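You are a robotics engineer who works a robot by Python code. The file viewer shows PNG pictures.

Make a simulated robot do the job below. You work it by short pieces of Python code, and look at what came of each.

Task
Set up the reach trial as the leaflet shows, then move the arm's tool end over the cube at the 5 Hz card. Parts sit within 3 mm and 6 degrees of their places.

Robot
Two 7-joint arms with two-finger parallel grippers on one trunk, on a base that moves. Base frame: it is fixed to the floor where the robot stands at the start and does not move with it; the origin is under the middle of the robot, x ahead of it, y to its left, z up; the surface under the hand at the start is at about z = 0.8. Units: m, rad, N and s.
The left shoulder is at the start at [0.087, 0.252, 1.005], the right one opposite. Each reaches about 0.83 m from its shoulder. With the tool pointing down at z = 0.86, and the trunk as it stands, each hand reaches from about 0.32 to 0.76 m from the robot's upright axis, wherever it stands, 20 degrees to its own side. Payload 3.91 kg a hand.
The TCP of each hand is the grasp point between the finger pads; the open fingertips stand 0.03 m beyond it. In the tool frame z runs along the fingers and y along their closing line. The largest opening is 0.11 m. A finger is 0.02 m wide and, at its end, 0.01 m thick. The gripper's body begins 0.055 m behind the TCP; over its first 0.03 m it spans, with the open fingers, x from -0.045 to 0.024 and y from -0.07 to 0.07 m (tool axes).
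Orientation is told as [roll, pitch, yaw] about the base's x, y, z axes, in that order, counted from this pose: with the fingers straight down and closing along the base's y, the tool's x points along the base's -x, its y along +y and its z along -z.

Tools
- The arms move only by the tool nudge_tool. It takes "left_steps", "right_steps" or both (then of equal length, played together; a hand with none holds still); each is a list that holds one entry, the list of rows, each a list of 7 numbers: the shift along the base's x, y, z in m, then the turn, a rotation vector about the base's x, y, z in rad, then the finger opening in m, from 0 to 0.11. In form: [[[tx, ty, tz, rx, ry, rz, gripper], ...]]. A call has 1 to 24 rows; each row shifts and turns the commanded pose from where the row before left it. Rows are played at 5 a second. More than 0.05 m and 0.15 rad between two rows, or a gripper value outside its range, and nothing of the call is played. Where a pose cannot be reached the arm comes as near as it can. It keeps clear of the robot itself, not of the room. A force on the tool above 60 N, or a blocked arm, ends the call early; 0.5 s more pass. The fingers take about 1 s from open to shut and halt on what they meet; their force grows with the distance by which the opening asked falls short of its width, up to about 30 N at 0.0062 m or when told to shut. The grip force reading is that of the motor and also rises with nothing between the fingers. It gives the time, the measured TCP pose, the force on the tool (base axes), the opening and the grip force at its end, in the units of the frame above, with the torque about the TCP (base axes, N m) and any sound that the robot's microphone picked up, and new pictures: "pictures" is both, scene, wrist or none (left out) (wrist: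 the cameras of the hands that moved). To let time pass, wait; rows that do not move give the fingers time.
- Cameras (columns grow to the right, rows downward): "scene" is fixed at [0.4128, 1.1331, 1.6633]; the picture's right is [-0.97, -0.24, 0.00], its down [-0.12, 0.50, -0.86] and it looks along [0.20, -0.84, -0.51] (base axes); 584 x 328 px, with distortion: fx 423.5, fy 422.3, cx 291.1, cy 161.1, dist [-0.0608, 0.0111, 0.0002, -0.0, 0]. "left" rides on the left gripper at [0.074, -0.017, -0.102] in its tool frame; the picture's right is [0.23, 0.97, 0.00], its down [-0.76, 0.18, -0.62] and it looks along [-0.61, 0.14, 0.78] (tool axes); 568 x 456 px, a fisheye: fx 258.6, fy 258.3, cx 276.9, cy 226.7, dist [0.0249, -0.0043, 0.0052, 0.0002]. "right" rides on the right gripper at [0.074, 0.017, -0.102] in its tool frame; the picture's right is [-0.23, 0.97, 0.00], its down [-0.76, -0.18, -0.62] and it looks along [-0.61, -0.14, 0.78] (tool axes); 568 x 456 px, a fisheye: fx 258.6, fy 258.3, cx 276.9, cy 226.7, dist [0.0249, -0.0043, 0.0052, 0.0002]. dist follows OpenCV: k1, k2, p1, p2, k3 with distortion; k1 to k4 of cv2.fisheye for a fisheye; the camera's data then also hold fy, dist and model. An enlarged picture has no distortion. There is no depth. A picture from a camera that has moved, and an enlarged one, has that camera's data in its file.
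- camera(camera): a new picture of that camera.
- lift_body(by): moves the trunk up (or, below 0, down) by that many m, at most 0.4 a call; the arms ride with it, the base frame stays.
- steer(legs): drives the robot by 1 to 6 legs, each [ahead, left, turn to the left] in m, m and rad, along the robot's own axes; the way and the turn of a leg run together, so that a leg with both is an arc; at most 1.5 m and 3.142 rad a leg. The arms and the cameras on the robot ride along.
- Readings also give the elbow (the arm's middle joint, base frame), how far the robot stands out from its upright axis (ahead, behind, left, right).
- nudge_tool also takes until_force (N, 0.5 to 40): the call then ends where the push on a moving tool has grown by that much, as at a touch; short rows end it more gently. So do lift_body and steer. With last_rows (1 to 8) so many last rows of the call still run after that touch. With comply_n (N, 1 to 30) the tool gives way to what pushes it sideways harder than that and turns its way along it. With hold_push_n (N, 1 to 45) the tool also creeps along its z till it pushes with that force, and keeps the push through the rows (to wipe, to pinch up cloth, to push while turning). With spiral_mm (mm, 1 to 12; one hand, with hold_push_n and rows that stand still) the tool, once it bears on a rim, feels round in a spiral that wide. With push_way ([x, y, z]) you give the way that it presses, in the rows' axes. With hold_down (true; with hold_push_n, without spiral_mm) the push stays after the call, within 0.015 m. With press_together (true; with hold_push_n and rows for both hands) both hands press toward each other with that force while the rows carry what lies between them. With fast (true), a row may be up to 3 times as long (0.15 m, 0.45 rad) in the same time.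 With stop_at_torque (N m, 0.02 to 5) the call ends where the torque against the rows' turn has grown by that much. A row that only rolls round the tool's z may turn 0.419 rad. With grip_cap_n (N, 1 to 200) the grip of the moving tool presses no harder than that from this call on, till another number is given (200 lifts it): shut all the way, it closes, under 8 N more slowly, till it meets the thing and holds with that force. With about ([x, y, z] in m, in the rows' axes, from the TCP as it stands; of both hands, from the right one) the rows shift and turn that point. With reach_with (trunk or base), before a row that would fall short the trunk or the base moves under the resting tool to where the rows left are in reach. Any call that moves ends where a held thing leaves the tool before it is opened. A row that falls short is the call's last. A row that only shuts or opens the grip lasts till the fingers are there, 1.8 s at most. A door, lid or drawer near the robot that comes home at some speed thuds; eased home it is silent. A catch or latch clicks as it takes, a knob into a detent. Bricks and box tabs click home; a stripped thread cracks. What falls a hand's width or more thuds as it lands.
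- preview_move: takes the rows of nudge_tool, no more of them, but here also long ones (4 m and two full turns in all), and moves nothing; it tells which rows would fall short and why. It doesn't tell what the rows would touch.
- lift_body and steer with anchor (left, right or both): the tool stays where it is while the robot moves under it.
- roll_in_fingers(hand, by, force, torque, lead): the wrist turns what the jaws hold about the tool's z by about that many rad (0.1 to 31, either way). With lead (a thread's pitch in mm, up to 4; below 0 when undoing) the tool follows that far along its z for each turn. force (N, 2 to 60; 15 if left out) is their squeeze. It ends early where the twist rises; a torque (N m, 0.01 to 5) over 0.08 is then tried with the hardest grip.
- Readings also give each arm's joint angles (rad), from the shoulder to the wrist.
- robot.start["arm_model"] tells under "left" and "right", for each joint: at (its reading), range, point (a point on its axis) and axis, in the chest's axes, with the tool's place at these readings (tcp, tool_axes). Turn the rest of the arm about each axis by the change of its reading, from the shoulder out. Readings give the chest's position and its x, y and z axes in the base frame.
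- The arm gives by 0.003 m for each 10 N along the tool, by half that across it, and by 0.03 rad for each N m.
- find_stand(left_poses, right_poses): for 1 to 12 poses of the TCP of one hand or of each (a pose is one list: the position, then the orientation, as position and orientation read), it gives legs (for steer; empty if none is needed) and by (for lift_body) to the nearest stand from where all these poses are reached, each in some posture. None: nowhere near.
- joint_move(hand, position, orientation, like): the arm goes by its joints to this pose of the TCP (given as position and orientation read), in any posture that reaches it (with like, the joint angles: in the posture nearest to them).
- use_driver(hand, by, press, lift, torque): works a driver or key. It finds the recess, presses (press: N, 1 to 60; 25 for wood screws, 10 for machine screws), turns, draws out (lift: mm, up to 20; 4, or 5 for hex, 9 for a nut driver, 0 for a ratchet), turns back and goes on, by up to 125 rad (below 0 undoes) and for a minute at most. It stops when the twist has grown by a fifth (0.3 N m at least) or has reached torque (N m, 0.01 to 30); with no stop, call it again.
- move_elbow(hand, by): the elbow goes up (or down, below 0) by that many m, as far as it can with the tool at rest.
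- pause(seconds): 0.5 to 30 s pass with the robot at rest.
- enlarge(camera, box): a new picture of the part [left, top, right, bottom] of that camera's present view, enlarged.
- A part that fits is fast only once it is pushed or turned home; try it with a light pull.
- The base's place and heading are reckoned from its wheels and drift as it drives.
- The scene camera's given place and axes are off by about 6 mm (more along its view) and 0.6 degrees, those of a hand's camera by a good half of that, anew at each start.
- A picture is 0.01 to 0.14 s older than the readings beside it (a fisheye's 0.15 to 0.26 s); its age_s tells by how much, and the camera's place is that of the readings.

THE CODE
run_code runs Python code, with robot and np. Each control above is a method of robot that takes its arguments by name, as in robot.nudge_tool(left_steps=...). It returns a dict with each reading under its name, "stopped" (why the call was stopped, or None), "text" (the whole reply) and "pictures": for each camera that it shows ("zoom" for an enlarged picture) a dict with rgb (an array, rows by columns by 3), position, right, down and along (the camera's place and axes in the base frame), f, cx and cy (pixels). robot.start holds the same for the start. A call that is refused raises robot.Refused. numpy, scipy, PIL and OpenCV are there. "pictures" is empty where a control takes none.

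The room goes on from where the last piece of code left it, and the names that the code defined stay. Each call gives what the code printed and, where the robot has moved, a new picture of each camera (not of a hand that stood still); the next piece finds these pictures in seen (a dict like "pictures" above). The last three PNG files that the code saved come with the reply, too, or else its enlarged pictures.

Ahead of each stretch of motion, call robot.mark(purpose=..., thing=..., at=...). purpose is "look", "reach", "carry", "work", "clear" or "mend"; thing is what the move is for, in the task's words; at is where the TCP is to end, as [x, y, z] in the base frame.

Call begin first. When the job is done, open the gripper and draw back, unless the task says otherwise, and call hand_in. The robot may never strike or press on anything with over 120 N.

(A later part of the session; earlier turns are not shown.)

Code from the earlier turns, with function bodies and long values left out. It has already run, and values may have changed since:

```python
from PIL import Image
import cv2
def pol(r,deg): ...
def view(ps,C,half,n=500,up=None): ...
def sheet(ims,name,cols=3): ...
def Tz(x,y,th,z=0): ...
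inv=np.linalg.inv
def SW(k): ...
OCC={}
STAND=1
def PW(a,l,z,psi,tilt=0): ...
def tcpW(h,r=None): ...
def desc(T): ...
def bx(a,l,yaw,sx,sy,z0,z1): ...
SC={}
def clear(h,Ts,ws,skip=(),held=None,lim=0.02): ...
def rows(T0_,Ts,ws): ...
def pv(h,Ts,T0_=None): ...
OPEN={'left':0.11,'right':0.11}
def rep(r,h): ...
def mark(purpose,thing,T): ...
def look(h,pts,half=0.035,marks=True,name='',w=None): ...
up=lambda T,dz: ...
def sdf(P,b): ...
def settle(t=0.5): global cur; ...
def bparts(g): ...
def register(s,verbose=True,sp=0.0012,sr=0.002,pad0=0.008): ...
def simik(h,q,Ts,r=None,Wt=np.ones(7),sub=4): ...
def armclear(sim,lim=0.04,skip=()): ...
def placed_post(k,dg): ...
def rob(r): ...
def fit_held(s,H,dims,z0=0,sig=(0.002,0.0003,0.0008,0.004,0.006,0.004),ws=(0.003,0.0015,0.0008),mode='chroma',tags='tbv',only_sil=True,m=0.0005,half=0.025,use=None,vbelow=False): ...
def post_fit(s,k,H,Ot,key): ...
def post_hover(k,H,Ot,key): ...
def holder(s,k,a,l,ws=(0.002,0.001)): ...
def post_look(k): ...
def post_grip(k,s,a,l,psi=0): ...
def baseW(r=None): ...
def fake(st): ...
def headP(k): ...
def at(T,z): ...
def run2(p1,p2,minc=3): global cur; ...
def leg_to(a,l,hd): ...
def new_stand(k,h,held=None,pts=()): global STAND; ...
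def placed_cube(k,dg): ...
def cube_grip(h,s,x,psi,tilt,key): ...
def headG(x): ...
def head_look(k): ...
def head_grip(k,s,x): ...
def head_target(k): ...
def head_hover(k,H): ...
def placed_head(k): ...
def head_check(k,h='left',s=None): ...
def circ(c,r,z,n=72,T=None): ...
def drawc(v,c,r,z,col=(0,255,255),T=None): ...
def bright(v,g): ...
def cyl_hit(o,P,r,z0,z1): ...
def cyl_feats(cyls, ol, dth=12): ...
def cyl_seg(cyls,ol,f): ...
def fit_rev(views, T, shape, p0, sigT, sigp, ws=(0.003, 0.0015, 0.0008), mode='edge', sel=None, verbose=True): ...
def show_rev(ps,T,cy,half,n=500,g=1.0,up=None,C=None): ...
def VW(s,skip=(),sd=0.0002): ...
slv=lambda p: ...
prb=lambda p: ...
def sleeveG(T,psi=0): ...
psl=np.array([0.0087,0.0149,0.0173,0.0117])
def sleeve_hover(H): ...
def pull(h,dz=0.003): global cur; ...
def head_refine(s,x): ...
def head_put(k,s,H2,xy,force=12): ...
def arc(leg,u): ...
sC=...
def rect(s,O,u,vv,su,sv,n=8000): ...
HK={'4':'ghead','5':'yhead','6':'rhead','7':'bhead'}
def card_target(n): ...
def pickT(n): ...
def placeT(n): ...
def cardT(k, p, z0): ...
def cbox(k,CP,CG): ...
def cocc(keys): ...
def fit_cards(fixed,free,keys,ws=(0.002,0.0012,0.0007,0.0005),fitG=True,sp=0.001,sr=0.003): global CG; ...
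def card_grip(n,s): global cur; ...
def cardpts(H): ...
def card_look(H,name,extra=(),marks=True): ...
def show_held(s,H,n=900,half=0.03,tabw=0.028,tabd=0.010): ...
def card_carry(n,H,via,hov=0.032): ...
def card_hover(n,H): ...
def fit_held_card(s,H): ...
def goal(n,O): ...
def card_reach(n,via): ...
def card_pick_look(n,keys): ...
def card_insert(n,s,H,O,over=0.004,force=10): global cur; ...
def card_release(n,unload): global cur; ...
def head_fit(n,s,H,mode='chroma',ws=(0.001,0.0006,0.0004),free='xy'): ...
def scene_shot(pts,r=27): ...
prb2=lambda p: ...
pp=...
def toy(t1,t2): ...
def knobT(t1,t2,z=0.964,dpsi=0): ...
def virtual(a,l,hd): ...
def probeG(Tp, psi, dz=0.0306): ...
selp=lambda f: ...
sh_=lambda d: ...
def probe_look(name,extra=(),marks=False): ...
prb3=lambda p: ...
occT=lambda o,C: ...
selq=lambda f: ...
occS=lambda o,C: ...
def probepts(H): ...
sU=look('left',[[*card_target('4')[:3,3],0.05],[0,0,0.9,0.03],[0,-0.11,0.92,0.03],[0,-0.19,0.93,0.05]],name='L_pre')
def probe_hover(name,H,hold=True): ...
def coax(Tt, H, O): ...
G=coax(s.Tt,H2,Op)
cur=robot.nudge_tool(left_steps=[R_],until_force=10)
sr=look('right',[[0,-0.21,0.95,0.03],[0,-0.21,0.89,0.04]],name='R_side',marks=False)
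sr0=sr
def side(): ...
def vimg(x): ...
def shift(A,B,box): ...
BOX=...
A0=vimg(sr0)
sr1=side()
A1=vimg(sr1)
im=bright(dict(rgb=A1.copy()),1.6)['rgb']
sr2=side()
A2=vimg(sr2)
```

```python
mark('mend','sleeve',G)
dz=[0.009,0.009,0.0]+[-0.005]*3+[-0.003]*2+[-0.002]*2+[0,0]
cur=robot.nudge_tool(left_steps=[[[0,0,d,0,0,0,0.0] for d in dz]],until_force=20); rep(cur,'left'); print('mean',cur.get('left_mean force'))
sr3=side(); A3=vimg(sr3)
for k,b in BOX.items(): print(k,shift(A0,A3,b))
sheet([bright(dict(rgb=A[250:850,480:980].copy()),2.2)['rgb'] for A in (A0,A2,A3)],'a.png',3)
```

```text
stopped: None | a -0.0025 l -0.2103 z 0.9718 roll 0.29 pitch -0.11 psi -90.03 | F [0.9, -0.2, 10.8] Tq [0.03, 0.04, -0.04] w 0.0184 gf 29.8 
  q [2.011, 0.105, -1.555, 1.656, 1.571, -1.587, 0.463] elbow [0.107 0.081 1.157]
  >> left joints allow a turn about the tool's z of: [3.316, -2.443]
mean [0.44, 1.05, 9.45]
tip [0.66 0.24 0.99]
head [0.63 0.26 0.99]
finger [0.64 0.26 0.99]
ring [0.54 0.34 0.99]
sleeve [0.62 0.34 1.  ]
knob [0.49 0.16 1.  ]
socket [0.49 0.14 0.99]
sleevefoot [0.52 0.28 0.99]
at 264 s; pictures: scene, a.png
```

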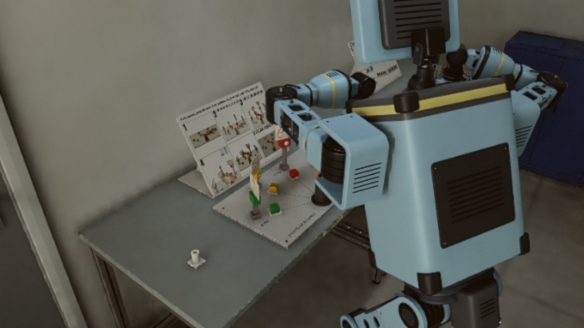

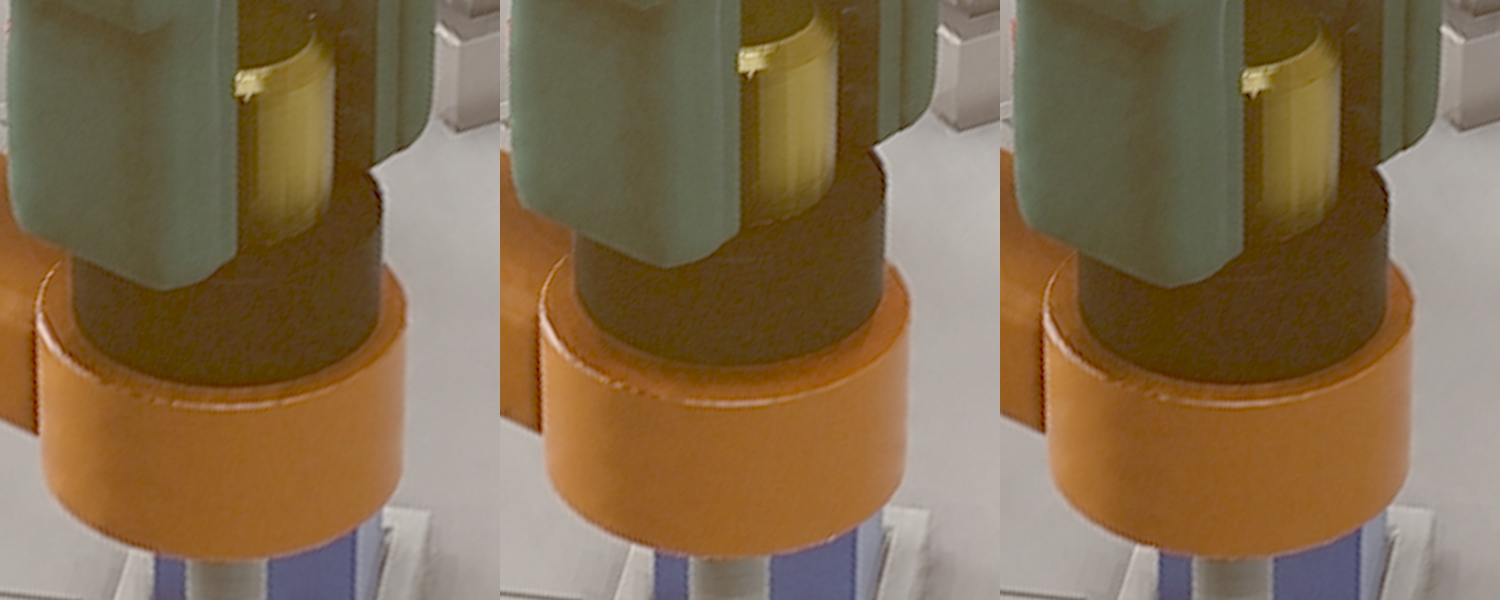

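```python
dz=[-0.002,-0.002,0,0]
cur=robot.nudge_tool(left_steps=[[[0,0,d,0,0,0,0.0] for d in dz]],until_force=20); rep(cur,'left'); print('mean',cur.get('left_mean force'))
sr4=side(); A4=vimg(sr4)
for k,b in BOX.items(): print(k,shift(A0,A4,b))
```

```text
stopped: None | a -0.0030 l -0.2103 z 0.9718 roll 0.29 pitch -0.11 psi -90.03 | F [1.5, 2.1, 17.9] Tq [0.1, 0.03, -0.06] w 0.0184 gf 30.3 
  q [2.011, 0.105, -1.555, 1.655, 1.569, -1.587, 0.463] elbow [0.107 0.078 1.156]
  >> left joints allow a turn about the tool's z of: [3.316, -2.443]
mean [1.1, 1.9, 18.36]
tip [ 0.71 -0.14  0.99]
head [ 0.68 -0.1   1.  ]
finger [ 0.72 -0.1   0.99]
ring [ 0.67 -0.04  1.  ]
sleeve [ 0.69 -0.04  1.  ]
knob [ 0.59 -0.05  0.99]
socket [ 0.66 -0.01  0.99]
sleevefoot [ 0.73 -0.07  0.99]
at 265 s; pictures: scene, 1717_zoom.png, 1718_zoom.png, 1719_zoom.png
```

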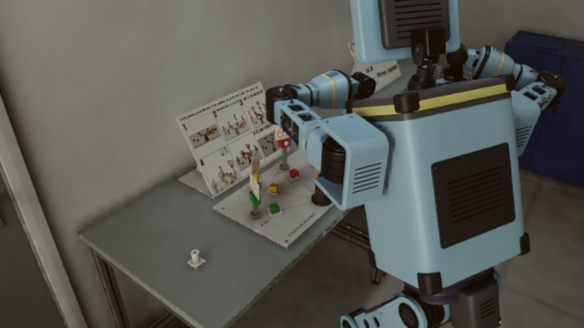

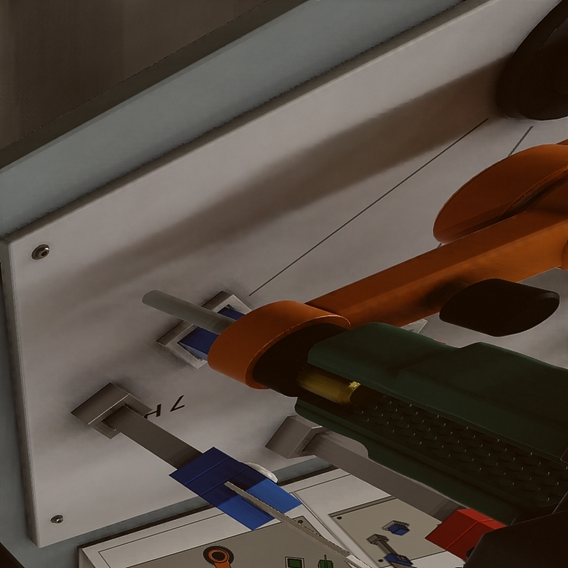

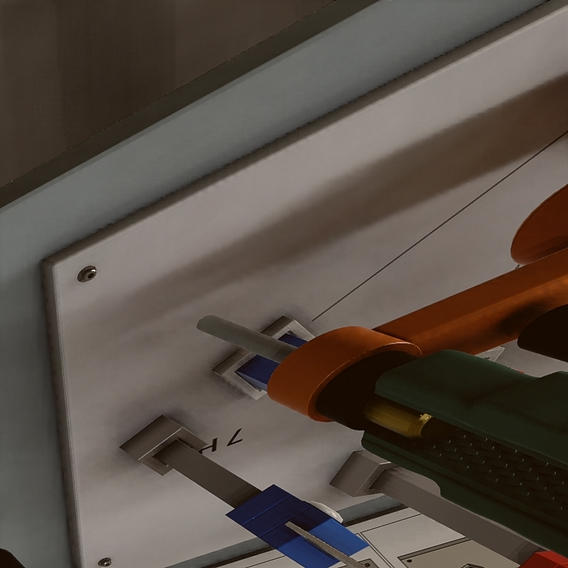

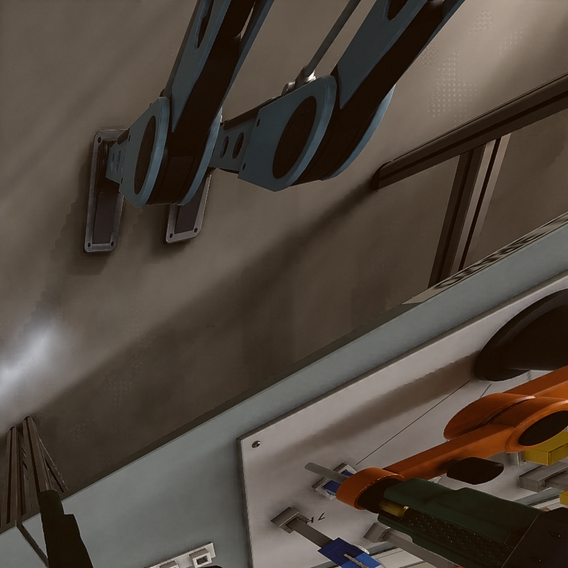

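```python
dz=[0.004,0.004,0.0015,0.001,0,0,0]
cur=robot.nudge_tool(left_steps=[[[0,0,d,0,0,0,0.0] for d in dz]]); rep(cur,'left'); print('mean',cur.get('left_mean force'))
sr5=side(); A5=vimg(sr5)
for k,b in BOX.items(): print(k,shift(A0,A5,b))
sheet([bright(dict(rgb=A[250:850,480:980].copy()),2.2)['rgb'] for A in (A0,A4,A5)],'a.png',3)
```

```text
stopped: None | a -0.0026 l -0.2083 z 0.9739 roll 0.29 pitch 0.00 psi -90.03 | F [0.5, -0.7, -1.4] Tq [0.0, -0.01, 0.02] w 0.0184 gf 30.1 
  q [2.014, 0.105, -1.552, 1.658, 1.574, -1.593, 0.466] elbow [0.109 0.079 1.155]
  >> left joints allow a turn about the tool's z of: [3.316, -2.618]
mean [-0.29, 0.22, -0.74]
tip [-0.11  1.58  0.99]
head [-0.09  1.91  0.99]
finger [-0.08  1.88  0.99]
ring [-0.05 -0.18  1.  ]
sleeve [-0.07  1.93  0.99]
knob [-0.33 -0.32  0.99]
socket [ 0.02 -0.15  0.99]
sleevefoot [ 0.17 -0.04  0.94]
at 266 s; pictures: scene, a.png
```

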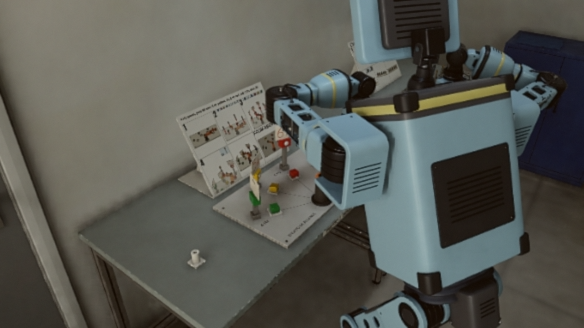

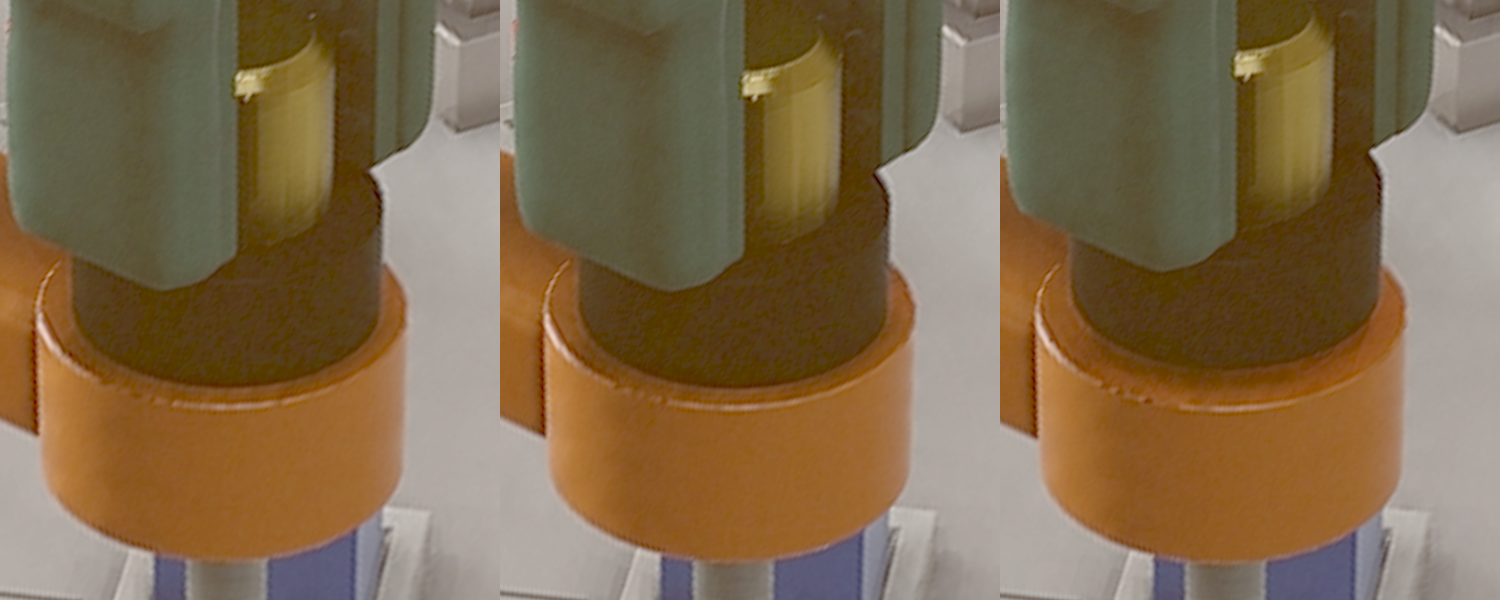

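```python
mark('mend','sleeve',up(G,-0.0117))
R_=[[0,0,-0.002,0,0,0,0.0],[0,0,0,0,0,0,0.042],[0,0,-0.007,0,0,0,0.042],[0,0,-0.0044,0,0,0,0.042]]
cur=robot.nudge_tool(left_steps=[R_]); OPEN['left']=0.042; rep(cur,'left')
sr6=side(); A6=vimg(sr6)
sl_=look('left',[[0,-0.21,0.94,0.025]],marks=False)
sheet([bright(dict(rgb=A6[150:900,330:1080].copy()),1.8)['rgb'],bright(view(sl_.ps(),[0,-0.21,0.94],0.035,750,up=[0,0,1.]),1.8)['rgb']],'a.png',2)
```

```text
stopped: None | a -0.0016 l -0.2108 z 0.9603 roll 0.29 pitch 0.00 psi -90.03 | F [0.1, 0.2, -0.4] Tq [-0.02, 0.04, 0.02] w 0.0417 gf 0.1 
  q [1.991, 0.103, -1.567, 1.653, 1.55, -1.578, 0.463] elbow [0.106 0.078 1.15 ]
  >> left joints allow a turn about the tool's z of: [3.316, -2.443]
at 268 s; pictures: scene, left, a.png
```

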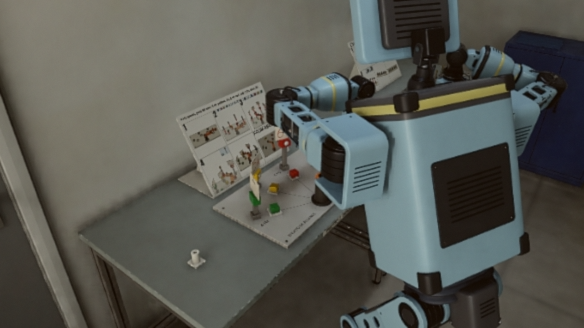

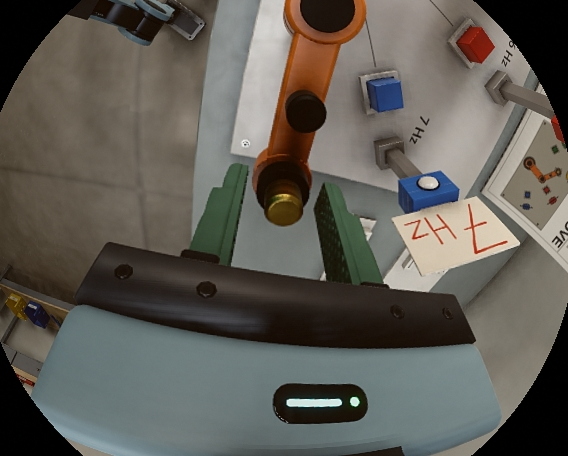

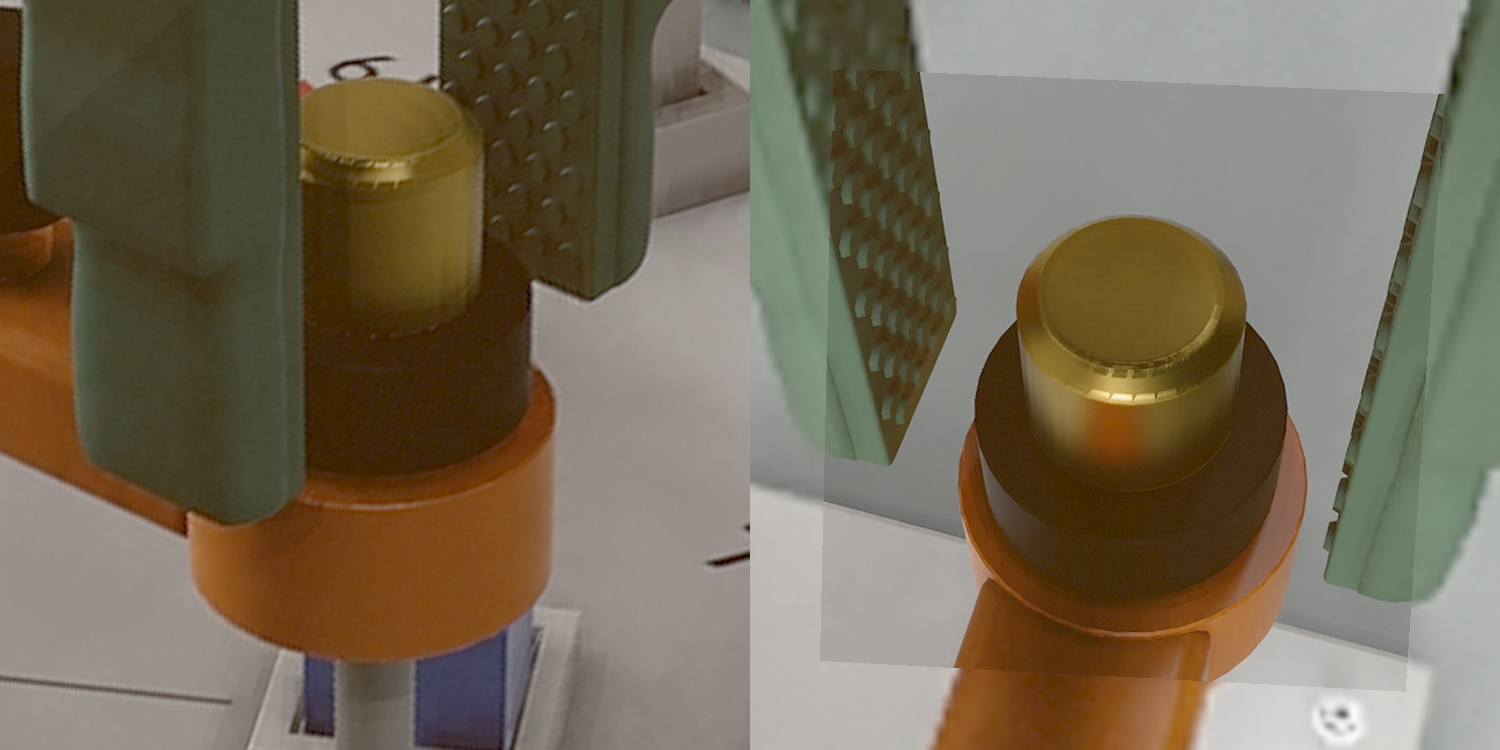

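```python
R_=[[0,0,0,0,0,0,0.0],[0,0,0.008,0,0,0,0.0],[0,0,0.013,0,0,0,0.0],[0,0,0.009,0,0,0,0.0]]
cur=robot.nudge_tool(left_steps=[R_]); OPEN['left']=0.0; rep(cur,'left')
Hs=inv(PW(0,-0.21,0.961,-90))@Tz(0,-0.21,np.radians(-90),0.9288-psl[2])
s,H2s,Tr=sleeve_hover(Hs); print(cur['left_mean force'])
sr7=side(); Image.fromarray(bright(view(sr7.ps(),[0,-0.205,0.94],0.06,900,up=[0,0,1.]),1.7)['rgb']).save('b.png')
```

```text
stopped: None | a -0.0017 l -0.2098 z 0.9903 roll 0.40 pitch -0.11 psi -89.92 | F [-0.4, 0.4, -1.2] Tq [-0.02, 0.0, 0.0] w 0.0285 gf 30.7 
  q [2.042, 0.103, -1.532, 1.653, 1.602, -1.611, 0.464] elbow [0.105 0.079 1.168]
  >> left joints allow a turn about the tool's z of: [3.316, -2.443]
reg ['6', '7', 'l6', 'l7'] {'F6': 2, 'S6': 13, 'F7': 2, 'S7': 12, 'B': 22, 'L6': 6, 'L7': 1} med 0.49 dev [ 0.7  1.7 -0.  -1.1  2.3  2.5] 
  tool: a -0.0001 l -0.2105 z 0.9905 roll 0.47 pitch 0.09 psi -90.04
  read: a -0.0018 l -0.2098 z 0.9899 roll 0.23 pitch 0.00 psi -90.09
rev [-0.0001  0.0001  0.0485] axis [-0.0013  0.0006 -1.    ] shape [0.0087 0.0149 0.0173 0.0117] n 22 med 0.23
rev [ 0.0006 -0.2097  0.929 ] axis [0. 0. 1.] shape [0.0178 0.018 ] n 13 med 0.39
sleeve foot [ 0.0004 -0.2105  0.942 ] ring [ 0.0006 -0.2097  0.929 ]
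[0.13, 0.21, -1.46]
at 269 s; pictures: scene, left, a.png, b.png
```

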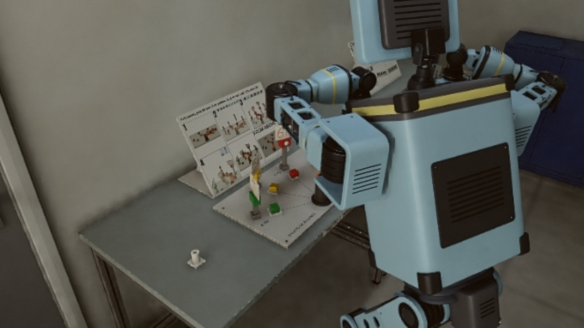

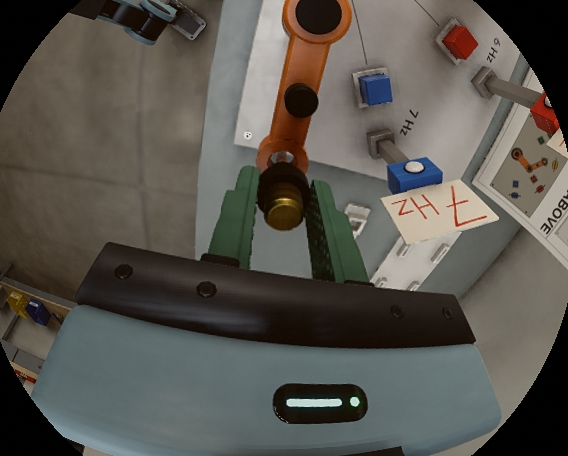

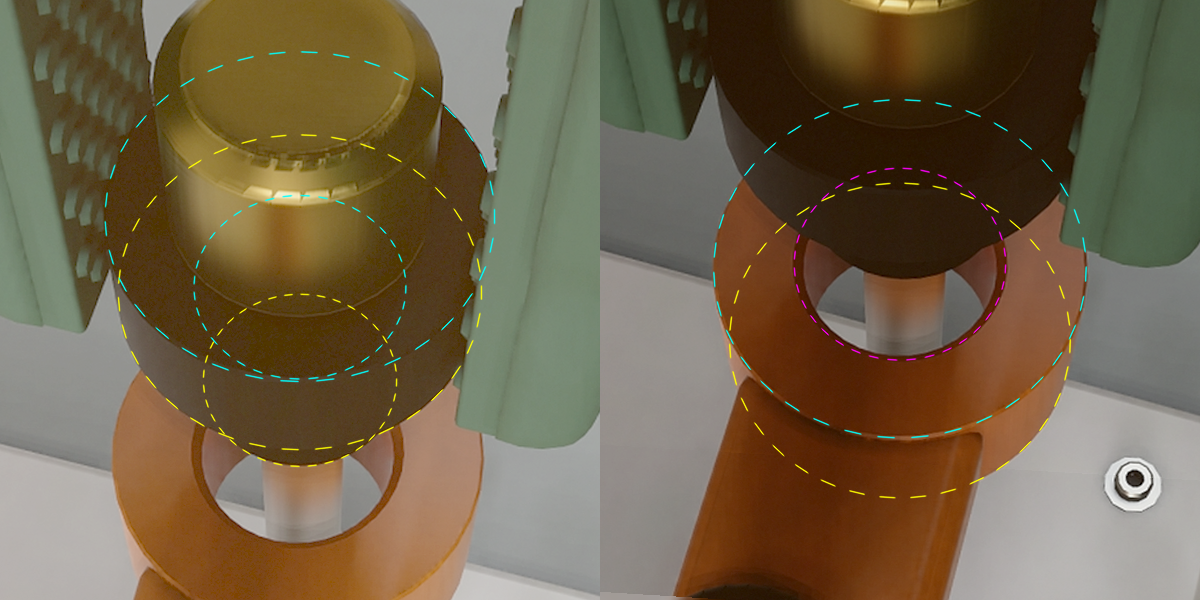

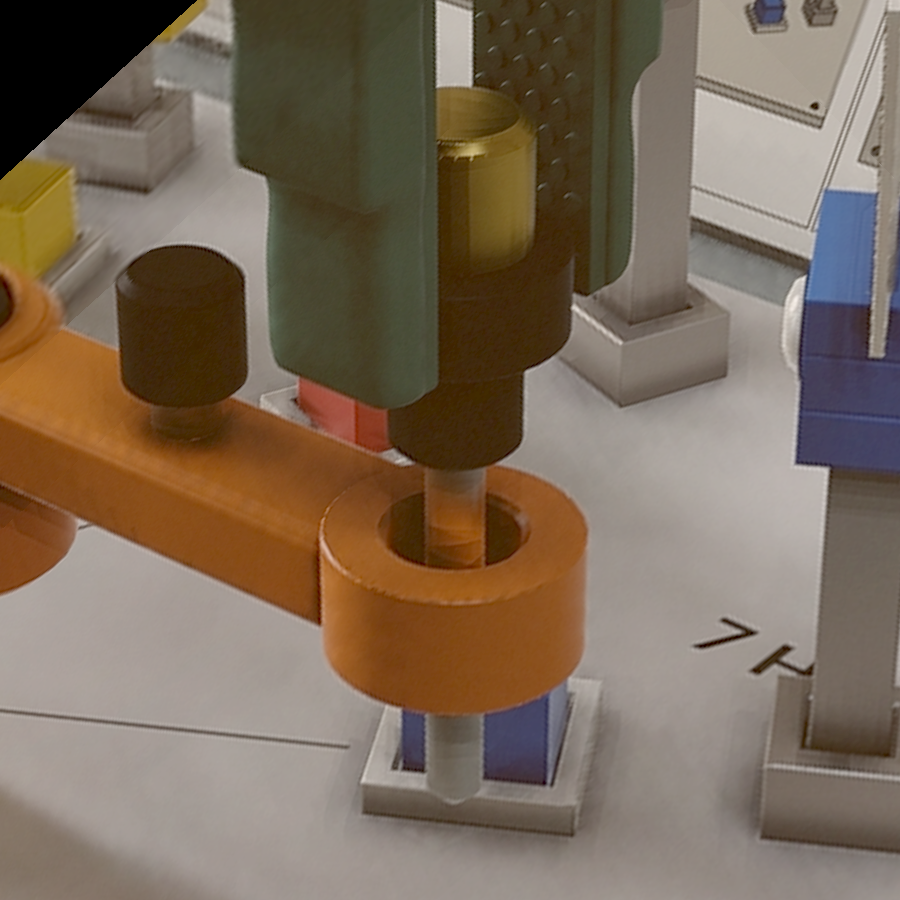

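```python
d=inv(SW(STAND))[:3,:3]@np.array([0.0002,0.0006,0])
dz=[-0.005]*5+[-0.003]*2+[-0.0025]*2+[0,0]
R_=[[0,0,x,0,0,0,0.0] for x in dz]; R_[0][0]=float(d[0]); R_[0][1]=float(d[1])
cur=robot.nudge_tool(left_steps=[R_],until_force=22); rep(cur,'left'); print('mean',cur.get('left_mean force'))
sr8=side(); A8=vimg(sr8)
for k in ('tip','ring','socket'): print(k,shift(A0,A8,BOX[k]))
Image.fromarray(bright(dict(rgb=A8[150:900,330:1080].copy()),1.8)['rgb']).save('a.png')
```

```text
stopped: None | a -0.0035 l -0.2093 z 0.9582 roll 0.34 pitch -0.06 psi -90.03 | F [0.3, 1.2, 11.2] Tq [0.08, -0.02, 0.02] w 0.0285 gf 30.2 
  q [1.99, 0.106, -1.569, 1.656, 1.546, -1.574, 0.463] elbow [0.108 0.08  1.149]
  >> left joints allow a turn about the tool's z of: [3.316, -2.618]
  >> heard: snap
mean [0.44, 1.75, 11.1]
tip [0.52 0.46 0.99]
ring [0.63 0.39 0.99]
socket [0.54 0.03 0.99]
at 272 s; pictures: scene, left, a.png
```

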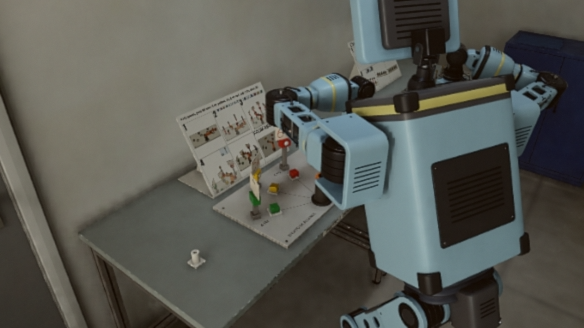

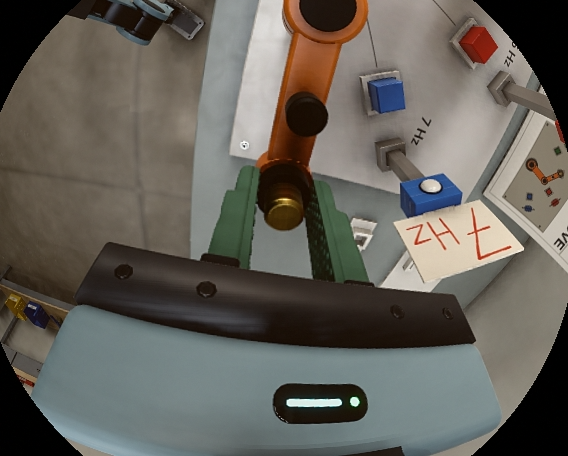

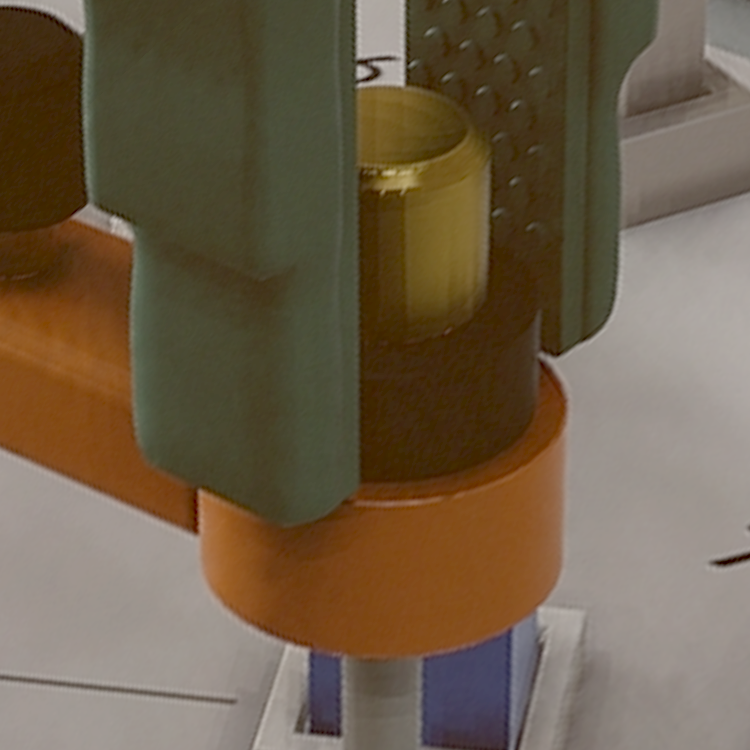

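```python
sk=look('left',[[0,-0.162,0.945,0.018],[0,-0.11,0.93,0.025],[0,-0.21,0.94,0.022]],name='knob0'); register(sk)
srk=look('right',[[0,-0.162,0.94,0.025],[0,-0.11,0.93,0.03],[0,-0.21,0.92,0.03]],name='R_knob'); register(srk,sp=0.005,sr=0.01,pad0=0.012)
kn=lambda p:[(p[0],0,p[1])]
Tk,pk=fit_rev([VW(sk,['toy']),VW(sU,['toy']),VW(sC,['toy'])],Tz(0,-0.162,0,0.935),kn,[0.009,0.016],[0.002,0.002,0.003,0,0,0],[0.001,0.003],ws=(0.002,0.001,0.0006))
sheet([show_rev(x.ps(),Tk,kn(pk),0.025,500,g=1.7,up=[0,0,1.]) for x in (sk,sU,sC,srk)],'a.png',2)
```

```text
reg ['6', '7', 'l6'] {'F6': 2, 'S6': 13, 'F7': 2, 'S7': 12, 'B': 21, 'L6': 5} med 0.70 dev [ 3.   1.4 -0.1 -0.7  2.3  1.6] 
  tool: a 0.0006 l -0.2099 z 0.9596 roll 0.48 pitch -0.10 psi -90.00
reg [] {'S5': 6, 'S6': 7, 'S7': 13, 'B': 8, 'L7': 3} med 0.52 dev [-0.4  0.7 -2.  -2.7 -6.   1. ] 
  tool: a -0.2160 l -0.4786 z 1.0561 roll -0.47 pitch -0.28 psi -20.32
rev [-0.0005 -0.1621  0.9352] axis [-0. -0.  1.] shape [0.009 0.014] n 92 med 0.38
at 272 s; pictures: a.png
```

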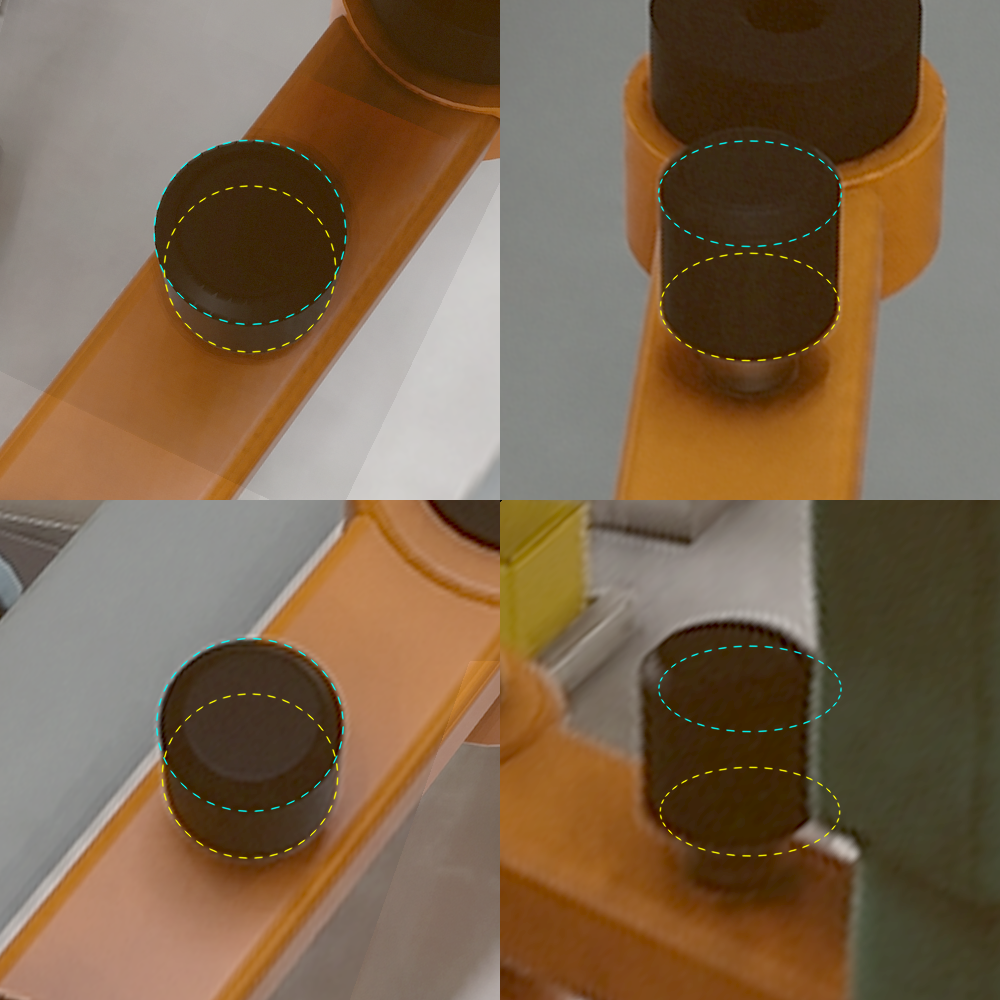

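```python
Rb=inv(SW(STAND))[:3,:3]
row=lambda da,dl,dz,w:[*map(float,Rb@np.array([da,dl,dz])),0,0,0,w]
mark('clear','sleeve',sk.Tt)
cur=robot.nudge_tool(left_steps=[[row(0,0,0.0045,0.0),row(0,0,0,0.042)]]); OPEN['left']=0.042; rep(cur,'left')
Gk=PW(0.0002,-0.1621,0.9638,-90); mark('reach',"the arm's knob",Gk)
cur=robot.nudge_tool(left_steps=[[row(-0.0004,0.010,0.004,0.042),row(0,0.024,0.001,0.042),row(0,0.0138,0,0.034)]]); OPEN['left']=0.034; rep(cur,'left'); settle()
def arm_look(t1,t2,name,extra=()):
    E,K,R=toy(t1,t2)
    s=look('left',[[*K,0.945,0.018],[*R,0.945,0.024],[*E,0.93,0.025],*extra],name=name); return s
sk=arm_look(-90,0,'knob1'); register(sk)
Tk,_=fit_rev([VW(sk,['toy'])],Tz(0,-0.162,0,0.9352),kn,pk,[0.002,0.002,0.0003,0,0,0],[0,0],ws=(0.002,0.001,0.0006))
Th,_=fit_rev([VW(sk,['toy'])],Tz(0,-0.21,0,0.9425),lambda p:[(0.0149,-0.0135,-0.002),(p[0],0,p[1])],pp[1:],[0.002,0.002,0.0003,0,0,0],[0,0],ws=(0.002,0.001,0.0006))
sheet([show_rev(sk.ps(),Tk,kn(pk),0.03,650,g=1.7,up=[0,0,1.]),show_rev(sk.ps(),Th,[(0.0149,-0.0135,-0.002),(pp[1],0,pp[2])],0.03,650,g=1.7,up=[0,0,1.])],'a.png',2)
print('knob in tool',(inv(sk.Tt)@Tk)[:3,3])
```

```text
stopped: None | a -0.0015 l -0.2104 z 0.9574 roll 0.29 pitch 0.17 psi -89.98 | F [0.5, -0.5, 0.3] Tq [0.03, 0.03, -0.01] w 0.042 gf 0.0 
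  q [1.988, 0.105, -1.569, 1.653, 1.55, -1.578, 0.463] elbow [0.106 0.077 1.149]
  >> left joints allow a turn about the tool's z of: [3.316, -2.443]
stopped: None | a -0.0024 l -0.1614 z 0.9636 roll 0.29 pitch 0.06 psi -89.92 | F [-0.2, -0.1, -0.2] Tq [0.0, 0.03, 0.01] w 0.0336 gf 0.1 
  q [2.004, 0.237, -1.567, 1.852, 1.564, -1.578, 0.525] elbow [0.125 0.117 1.152]
  >> left joints allow a turn about the tool's z of: [3.491, -2.443]
reg ['6', '7', 'l6'] {'F5': 1, 'S5': 5, 'F6': 2, 'S6': 13, 'F7': 1, 'S7': 11, 'B': 22, 'L5': 5, 'L6': 5} med 0.53 dev [ 0.4  0.9  0.4 -1.6  3.3  2.3] 
  tool: a -0.0005 l -0.1613 z 0.9640 roll 0.47 pitch 0.13 psi -90.02
rev [-0.0014 -0.1619  0.9354] axis [-0. -0.  1.] shape [0.009 0.014] n 32 med 0.26
rev [ 0.     -0.2089  0.9426] axis [-0. -0.  1.] shape [0.0099 0.0149] n 14 med 0.48
knob in tool [-0.0006 -0.0011  0.0285]
at 274 s; pictures: scene, left, a.png
```

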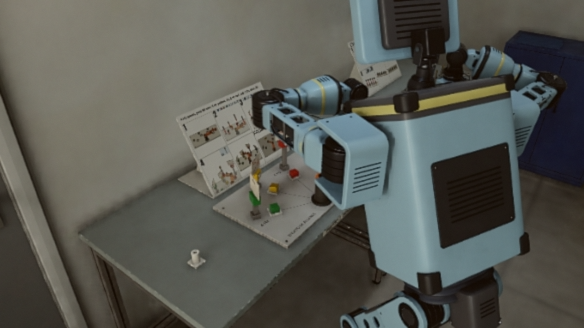

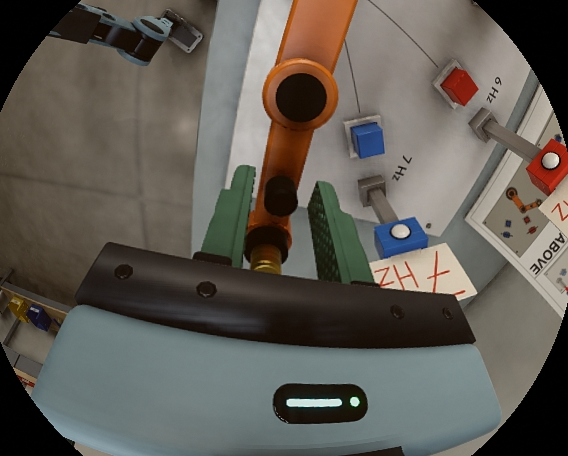

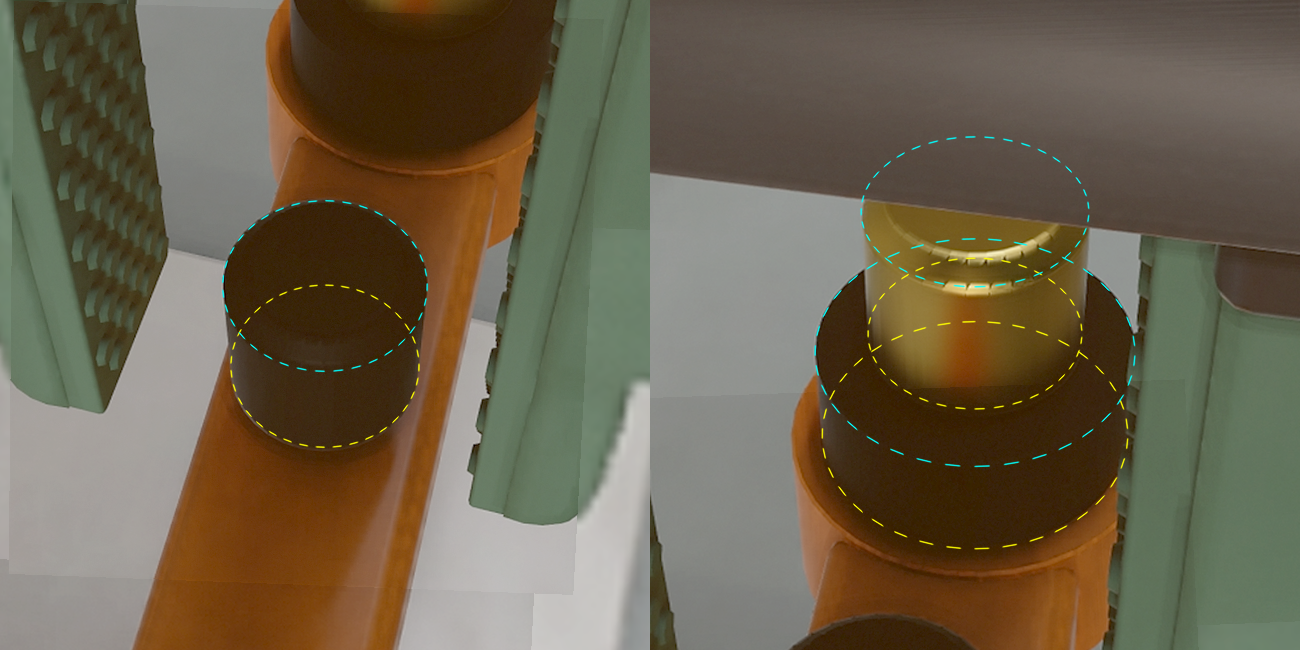

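```python
hub=lambda p:[(p[0],-0.0005,0)]
Te,pe=fit_rev([VW(sk,['toy'])],Tz(-0.003,-0.11,0,0.931),hub,[0.0123],[0.003,0.003,0.0005,0,0,0],[0.001],ws=(0.003,0.0015,0.0006),sel=lambda f:f[1]!='s')
Image.fromarray(show_rev(sk.ps(),Te,hub(pe),0.03,650,g=1.7,up=[0,1.,0])['rgb']).save('a.png')
def angles(E,K):
    t1=np.degrees(np.arctan2(E[1],E[0])); hd=np.degrees(np.arctan2(K[1]-E[1],K[0]-E[0])); return t1,hd-t1
t10,t20=angles(Te[:2,3],Tk[:2,3]); print('angles',t10,t20,'L1',np.linalg.norm(Te[:2,3]),'EK',np.linalg.norm(Te[:2,3]-Tk[:2,3]))
def toyik(P,L1=0.11,L2=0.10):
    r=np.hypot(*P); t2=np.arccos((r*r-L1*L1-L2*L2)/(2*L1*L2)); return np.degrees(np.arctan2(P[1],P[0])-np.arctan2(L2*np.sin(t2),L1+L2*np.cos(t2))),np.degrees(t2)
GOAL=np.array(pol(0.17,20)); t1g,t2g=toyik(GOAL); print('goal',GOAL,t1g,t2g)
FA=lambda t1,t2:Tz(*pol(0.11,t1),np.radians(t1+t2))
sm=lambda x:np.clip(x,0,1)**2*(3-2*np.clip(x,0,1))
def joints(u): return t10+(t1g-t10)*(np.clip((u-0.28)/0.72,0,1)**1.5 if u<1 else 1), t20+(t2g-t20)*(1-(1-np.clip(u/0.7,0,1))**1.5)
U=np.linspace(0,1,200); JJ=np.array([joints(u) for u in U])
rp=np.vstack([circ((0,0),0.018,z) for z in (0.911,0.92,0.929)]+[circ((0,0),0.015,0.94),circ((0,0),0.01,0.96)]+[circ((0,0),0.004,z) for z in np.linspace(0.853,0.91,8)])
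obst={k:SC[k] for k in SC if k[1:] in('head','cube') or k in('c4','c5','c6','c7','p40','p60','p80','p100')}
for n in '4567': O=head_target(HK[n]); obst['lens'+n]=(O,np.array([-0.018,-0.009,0.006]),np.array([-0.012,0.009,0.024]))
res_={}
for t1,t2 in JJ:
    P=rp+np.r_[toy(t1,t2)[2],0]
    for k,b in obst.items(): res_[k]=min(res_.get(k,9),sdf(P,b).min())
print({k:round(v*1000,1) for k,v in res_.items() if v<0.04})
Gk=PW(Tk[0,3],Tk[1,3]+0.0,0.964,-90); OFF=inv(FA(t10,t20))@Gk
Ts=[FA(*j)@OFF for j in JJ[::5]]+[FA(t1g,t2g)@OFF]
print(clear('left',Ts,0.018,skip=('knob','toybase','toyup','toyel','toyfore','toyring','sleeve'),lim=0.04))
sim=simik('left',cur['left_joint angles'],Ts); print(armclear(sim,0.06),sim[-1][0],sim[-1][2]); print(pv('left',Ts[2::2]+[Ts[-1]]))
```

```text
rev [-0.0033 -0.1094  0.931 ] axis [-0.  0.  1.] shape [0.0129] n 27 med 0.12
angles -91.7095977051189 3.7807001000312823 L1 0.10943960006113802 EK 0.052524402018696535
goal [0.1597 0.0581] -14.016448467096797 71.99554699991715
{'rcube': np.float64(14.0), 'ycube': np.float64(14.0), 'p80': np.float64(27.8), 'bcube': np.float64(14.2), 'bhead': np.float64(14.4), 'rhead': np.float64(35.0), 'c7': np.float64(22.3), 'lens6': np.float64(29.0), 'lens7': np.float64(9.8)}
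{'body/c6': (30.7, 33)}
{} [ 1.9984  0.8651 -1.558   2.0334  1.5673 -1.5782  2.6274] [0.1291 0.326  1.1518]
every row is in reach
at 274 s; pictures: scene, a.png
```

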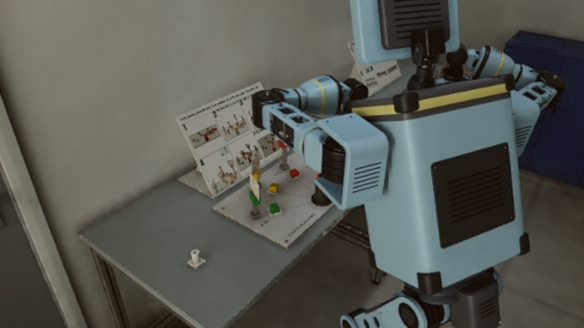

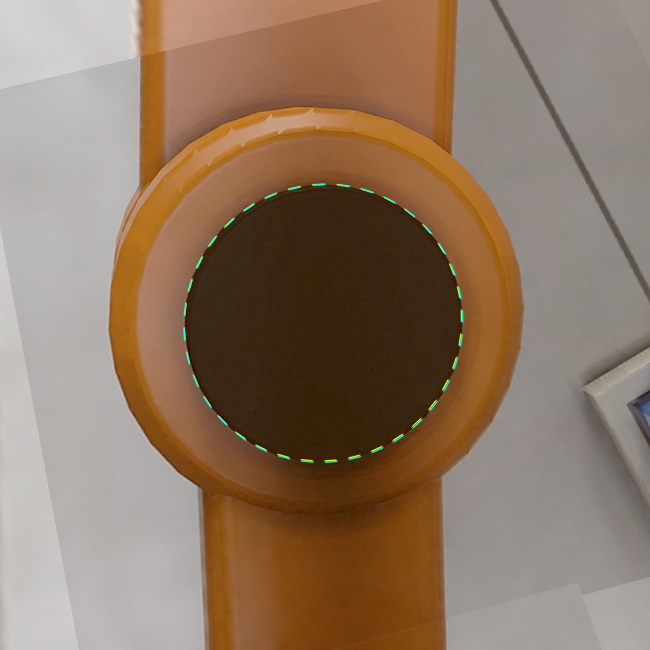

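```python
mark('work',"the arm's tool end over the yellow cube at the 5 Hz card",FA(t1g,t2g)@OFF)
d=Gk[:3,3]-sk.Tt[:3,3]
cur=robot.nudge_tool(left_steps=[[row(d[0],d[1],0,0.026),row(0,0,0,0.0)]],grip_cap_n=20); OPEN['left']=0.0; rep(cur,'left')
if 0.014<cur['left_grip_width']<0.02:
    Ts=[FA(t10,t2)@OFF for t2 in np.linspace(t20,40,8)[1:]]
    cur=robot.nudge_tool(left_steps=[rows(Gk,Ts,[0.0]*len(Ts))],until_force=14); rep(cur,'left'); print('want',desc(Ts[-1]))
def arm_state(t1,t2,name,w=None):
    s=arm_look(t1,t2,name); E,K,R=toy(t1,t2)
    OCC['toy']=[bx(*E/2,t1,0.11+0.044,0.044,0.885,0.912),bx(*(E+R)/2,t1+t2,0.1+0.044,0.044,0.905,0.96),bx(0,0,0,0.05,0.05,0.813,0.912),bx(*R,0,0.01,0.01,0.85,0.91)]
    register(s)
    Te,_=fit_rev([VW(s,['toy'])],Tz(*E,0,0.931),hub,pe,[0.003,0.003,0.0003,0,0,0],[0.0001],ws=(0.005,0.002,0.0006),sel=lambda f:f[1]!='s')
    K0=(s.Tt@[0,0,0.0285,1])[:2] if w is None else K
    Tk,_=fit_rev([VW(s,['toy'])],Tz(*K0,0,0.9353),kn,pk,[0.002,0.002,0.0003,0,0,0],[0,0],ws=(0.002,0.001,0.0006))
    a1,a2=angles(Te[:2,3],Tk[:2,3]); R1=toy(a1,a2)[2]
    print('angles %.2f %.2f'%(a1,a2),'L1 %.4f EK %.4f'%(np.linalg.norm(Te[:2,3]),np.linalg.norm(Te[:2,3]-Tk[:2,3])),'ring',R1,'knob in tool',(inv(s.Tt)@Tk)[:3,3])
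    sheet([show_rev(s.ps(),Te,hub(pe),0.03,500,g=1.7,up=[*pol(1,t1+t2),0]),show_rev(s.ps(),Tk,kn(pk),0.03,500,g=1.7,up=[0,0,1.]),show_rev(s.ps(),Tz(*R1,0,0.9425),[(0.0149,-0.0135,-0.002),(pp[1],0,pp[2])],0.03,500,g=1.7,up=[0,0,1.])],'a.png',3)
    return s,a1,a2,Te,Tk
```

```text
stopped: None | a -0.0037 l -0.1617 z 0.9640 roll 0.29 pitch 0.17 psi -89.92 | F [-0.1, 1.1, -0.2] Tq [-0.01, -0.04, 0.0] w 0.0179 gf 17.6 
  q [2.004, 0.236, -1.567, 1.85, 1.566, -1.58, 0.527] elbow [0.123 0.116 1.156]
  >> left joints allow a turn about the tool's z of: [3.491, -2.443]
stopped: None | a 0.0267 l -0.1515 z 0.9642 roll 0.29 pitch 0.29 psi -53.82 | F [0.8, 0.7, 3.3] Tq [0.05, 0.04, -0.1] w 0.0179 gf 17.7 
  q [2.002, 0.298, -1.566, 1.826, 1.567, -1.583, 1.072] elbow [0.13  0.137 1.151]
  >> left joints allow a turn about the tool's z of: [4.014, -1.92]
want a 0.0289 l -0.1507 z 0.9640 roll 0.00 pitch 0.00 psi -53.78
at 277 s; pictures: scene, left
```

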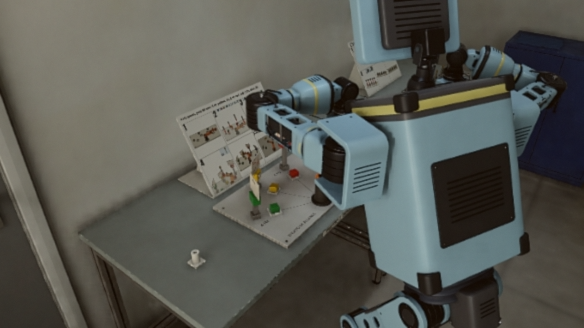

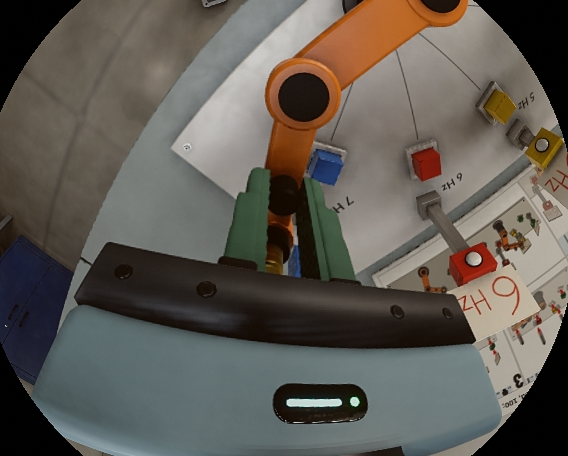

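```python
sk,a1,a2,Te,Tk=arm_state(t10,40,'swing1')
OFF=inv(FA(a1,a2))@sk.Tt; print(desc(OFF))
def joints(u): 
    v=np.clip((u-0.14)/0.86,0,1); r=0.25
    g=(v*v/(2*r) if v<r else v-r/2)/(1-r/2)
    return a1+(t1g-a1)*g, a2+(t2g-a2)*(1-(1-np.clip(u/0.42,0,1))**2)
JJ=np.array([joints(u) for u in U]); res_={}
for t1,t2 in JJ:
    P=rp+np.r_[toy(t1,t2)[2],0]
    for k,b in obst.items(): res_[k]=min(res_.get(k,9),sdf(P,b).min())
print({k:round(float(v)*1000,1) for k,v in res_.items() if v<0.04})
```

```text
reg [] {'F5': 1, 'S5': 7, 'F6': 1, 'S6': 1, 'F7': 1, 'B': 16, 'L5': 6, 'L6': 7} med 2.19 dev [ 14.9  -5.6  -0.9 -28.  -65.8  16.3] 
  tool: a 0.0291 l -0.1439 z 0.9624 roll -1.79 pitch -1.82 psi -56.96
rev [-0.0039 -0.1077  0.9311] axis [-0.  0.  1.] shape [0.013] n 12 med 0.76
rev [ 0.0284 -0.1444  0.9351] axis [-0. -0.  1.] shape [0.009 0.014] n 17 med 0.57
angles -92.05 43.38 L1 0.1078 EK 0.0488 ring [ 0.0621 -0.185 ] knob in tool [0.0009 0.     0.0273]
a 0.0474 l 0.0024 z 0.9624 roll -1.79 pitch -1.82 psi -8.29
{'rcube': 14.0, 'ycube': 14.0, 'p80': 31.9, 'bcube': 14.2, 'bhead': 17.3, 'rhead': 35.0, 'c7': 23.2, 'lens6': 29.0, 'lens7': 15.3}
at 277 s; pictures: a.png
```

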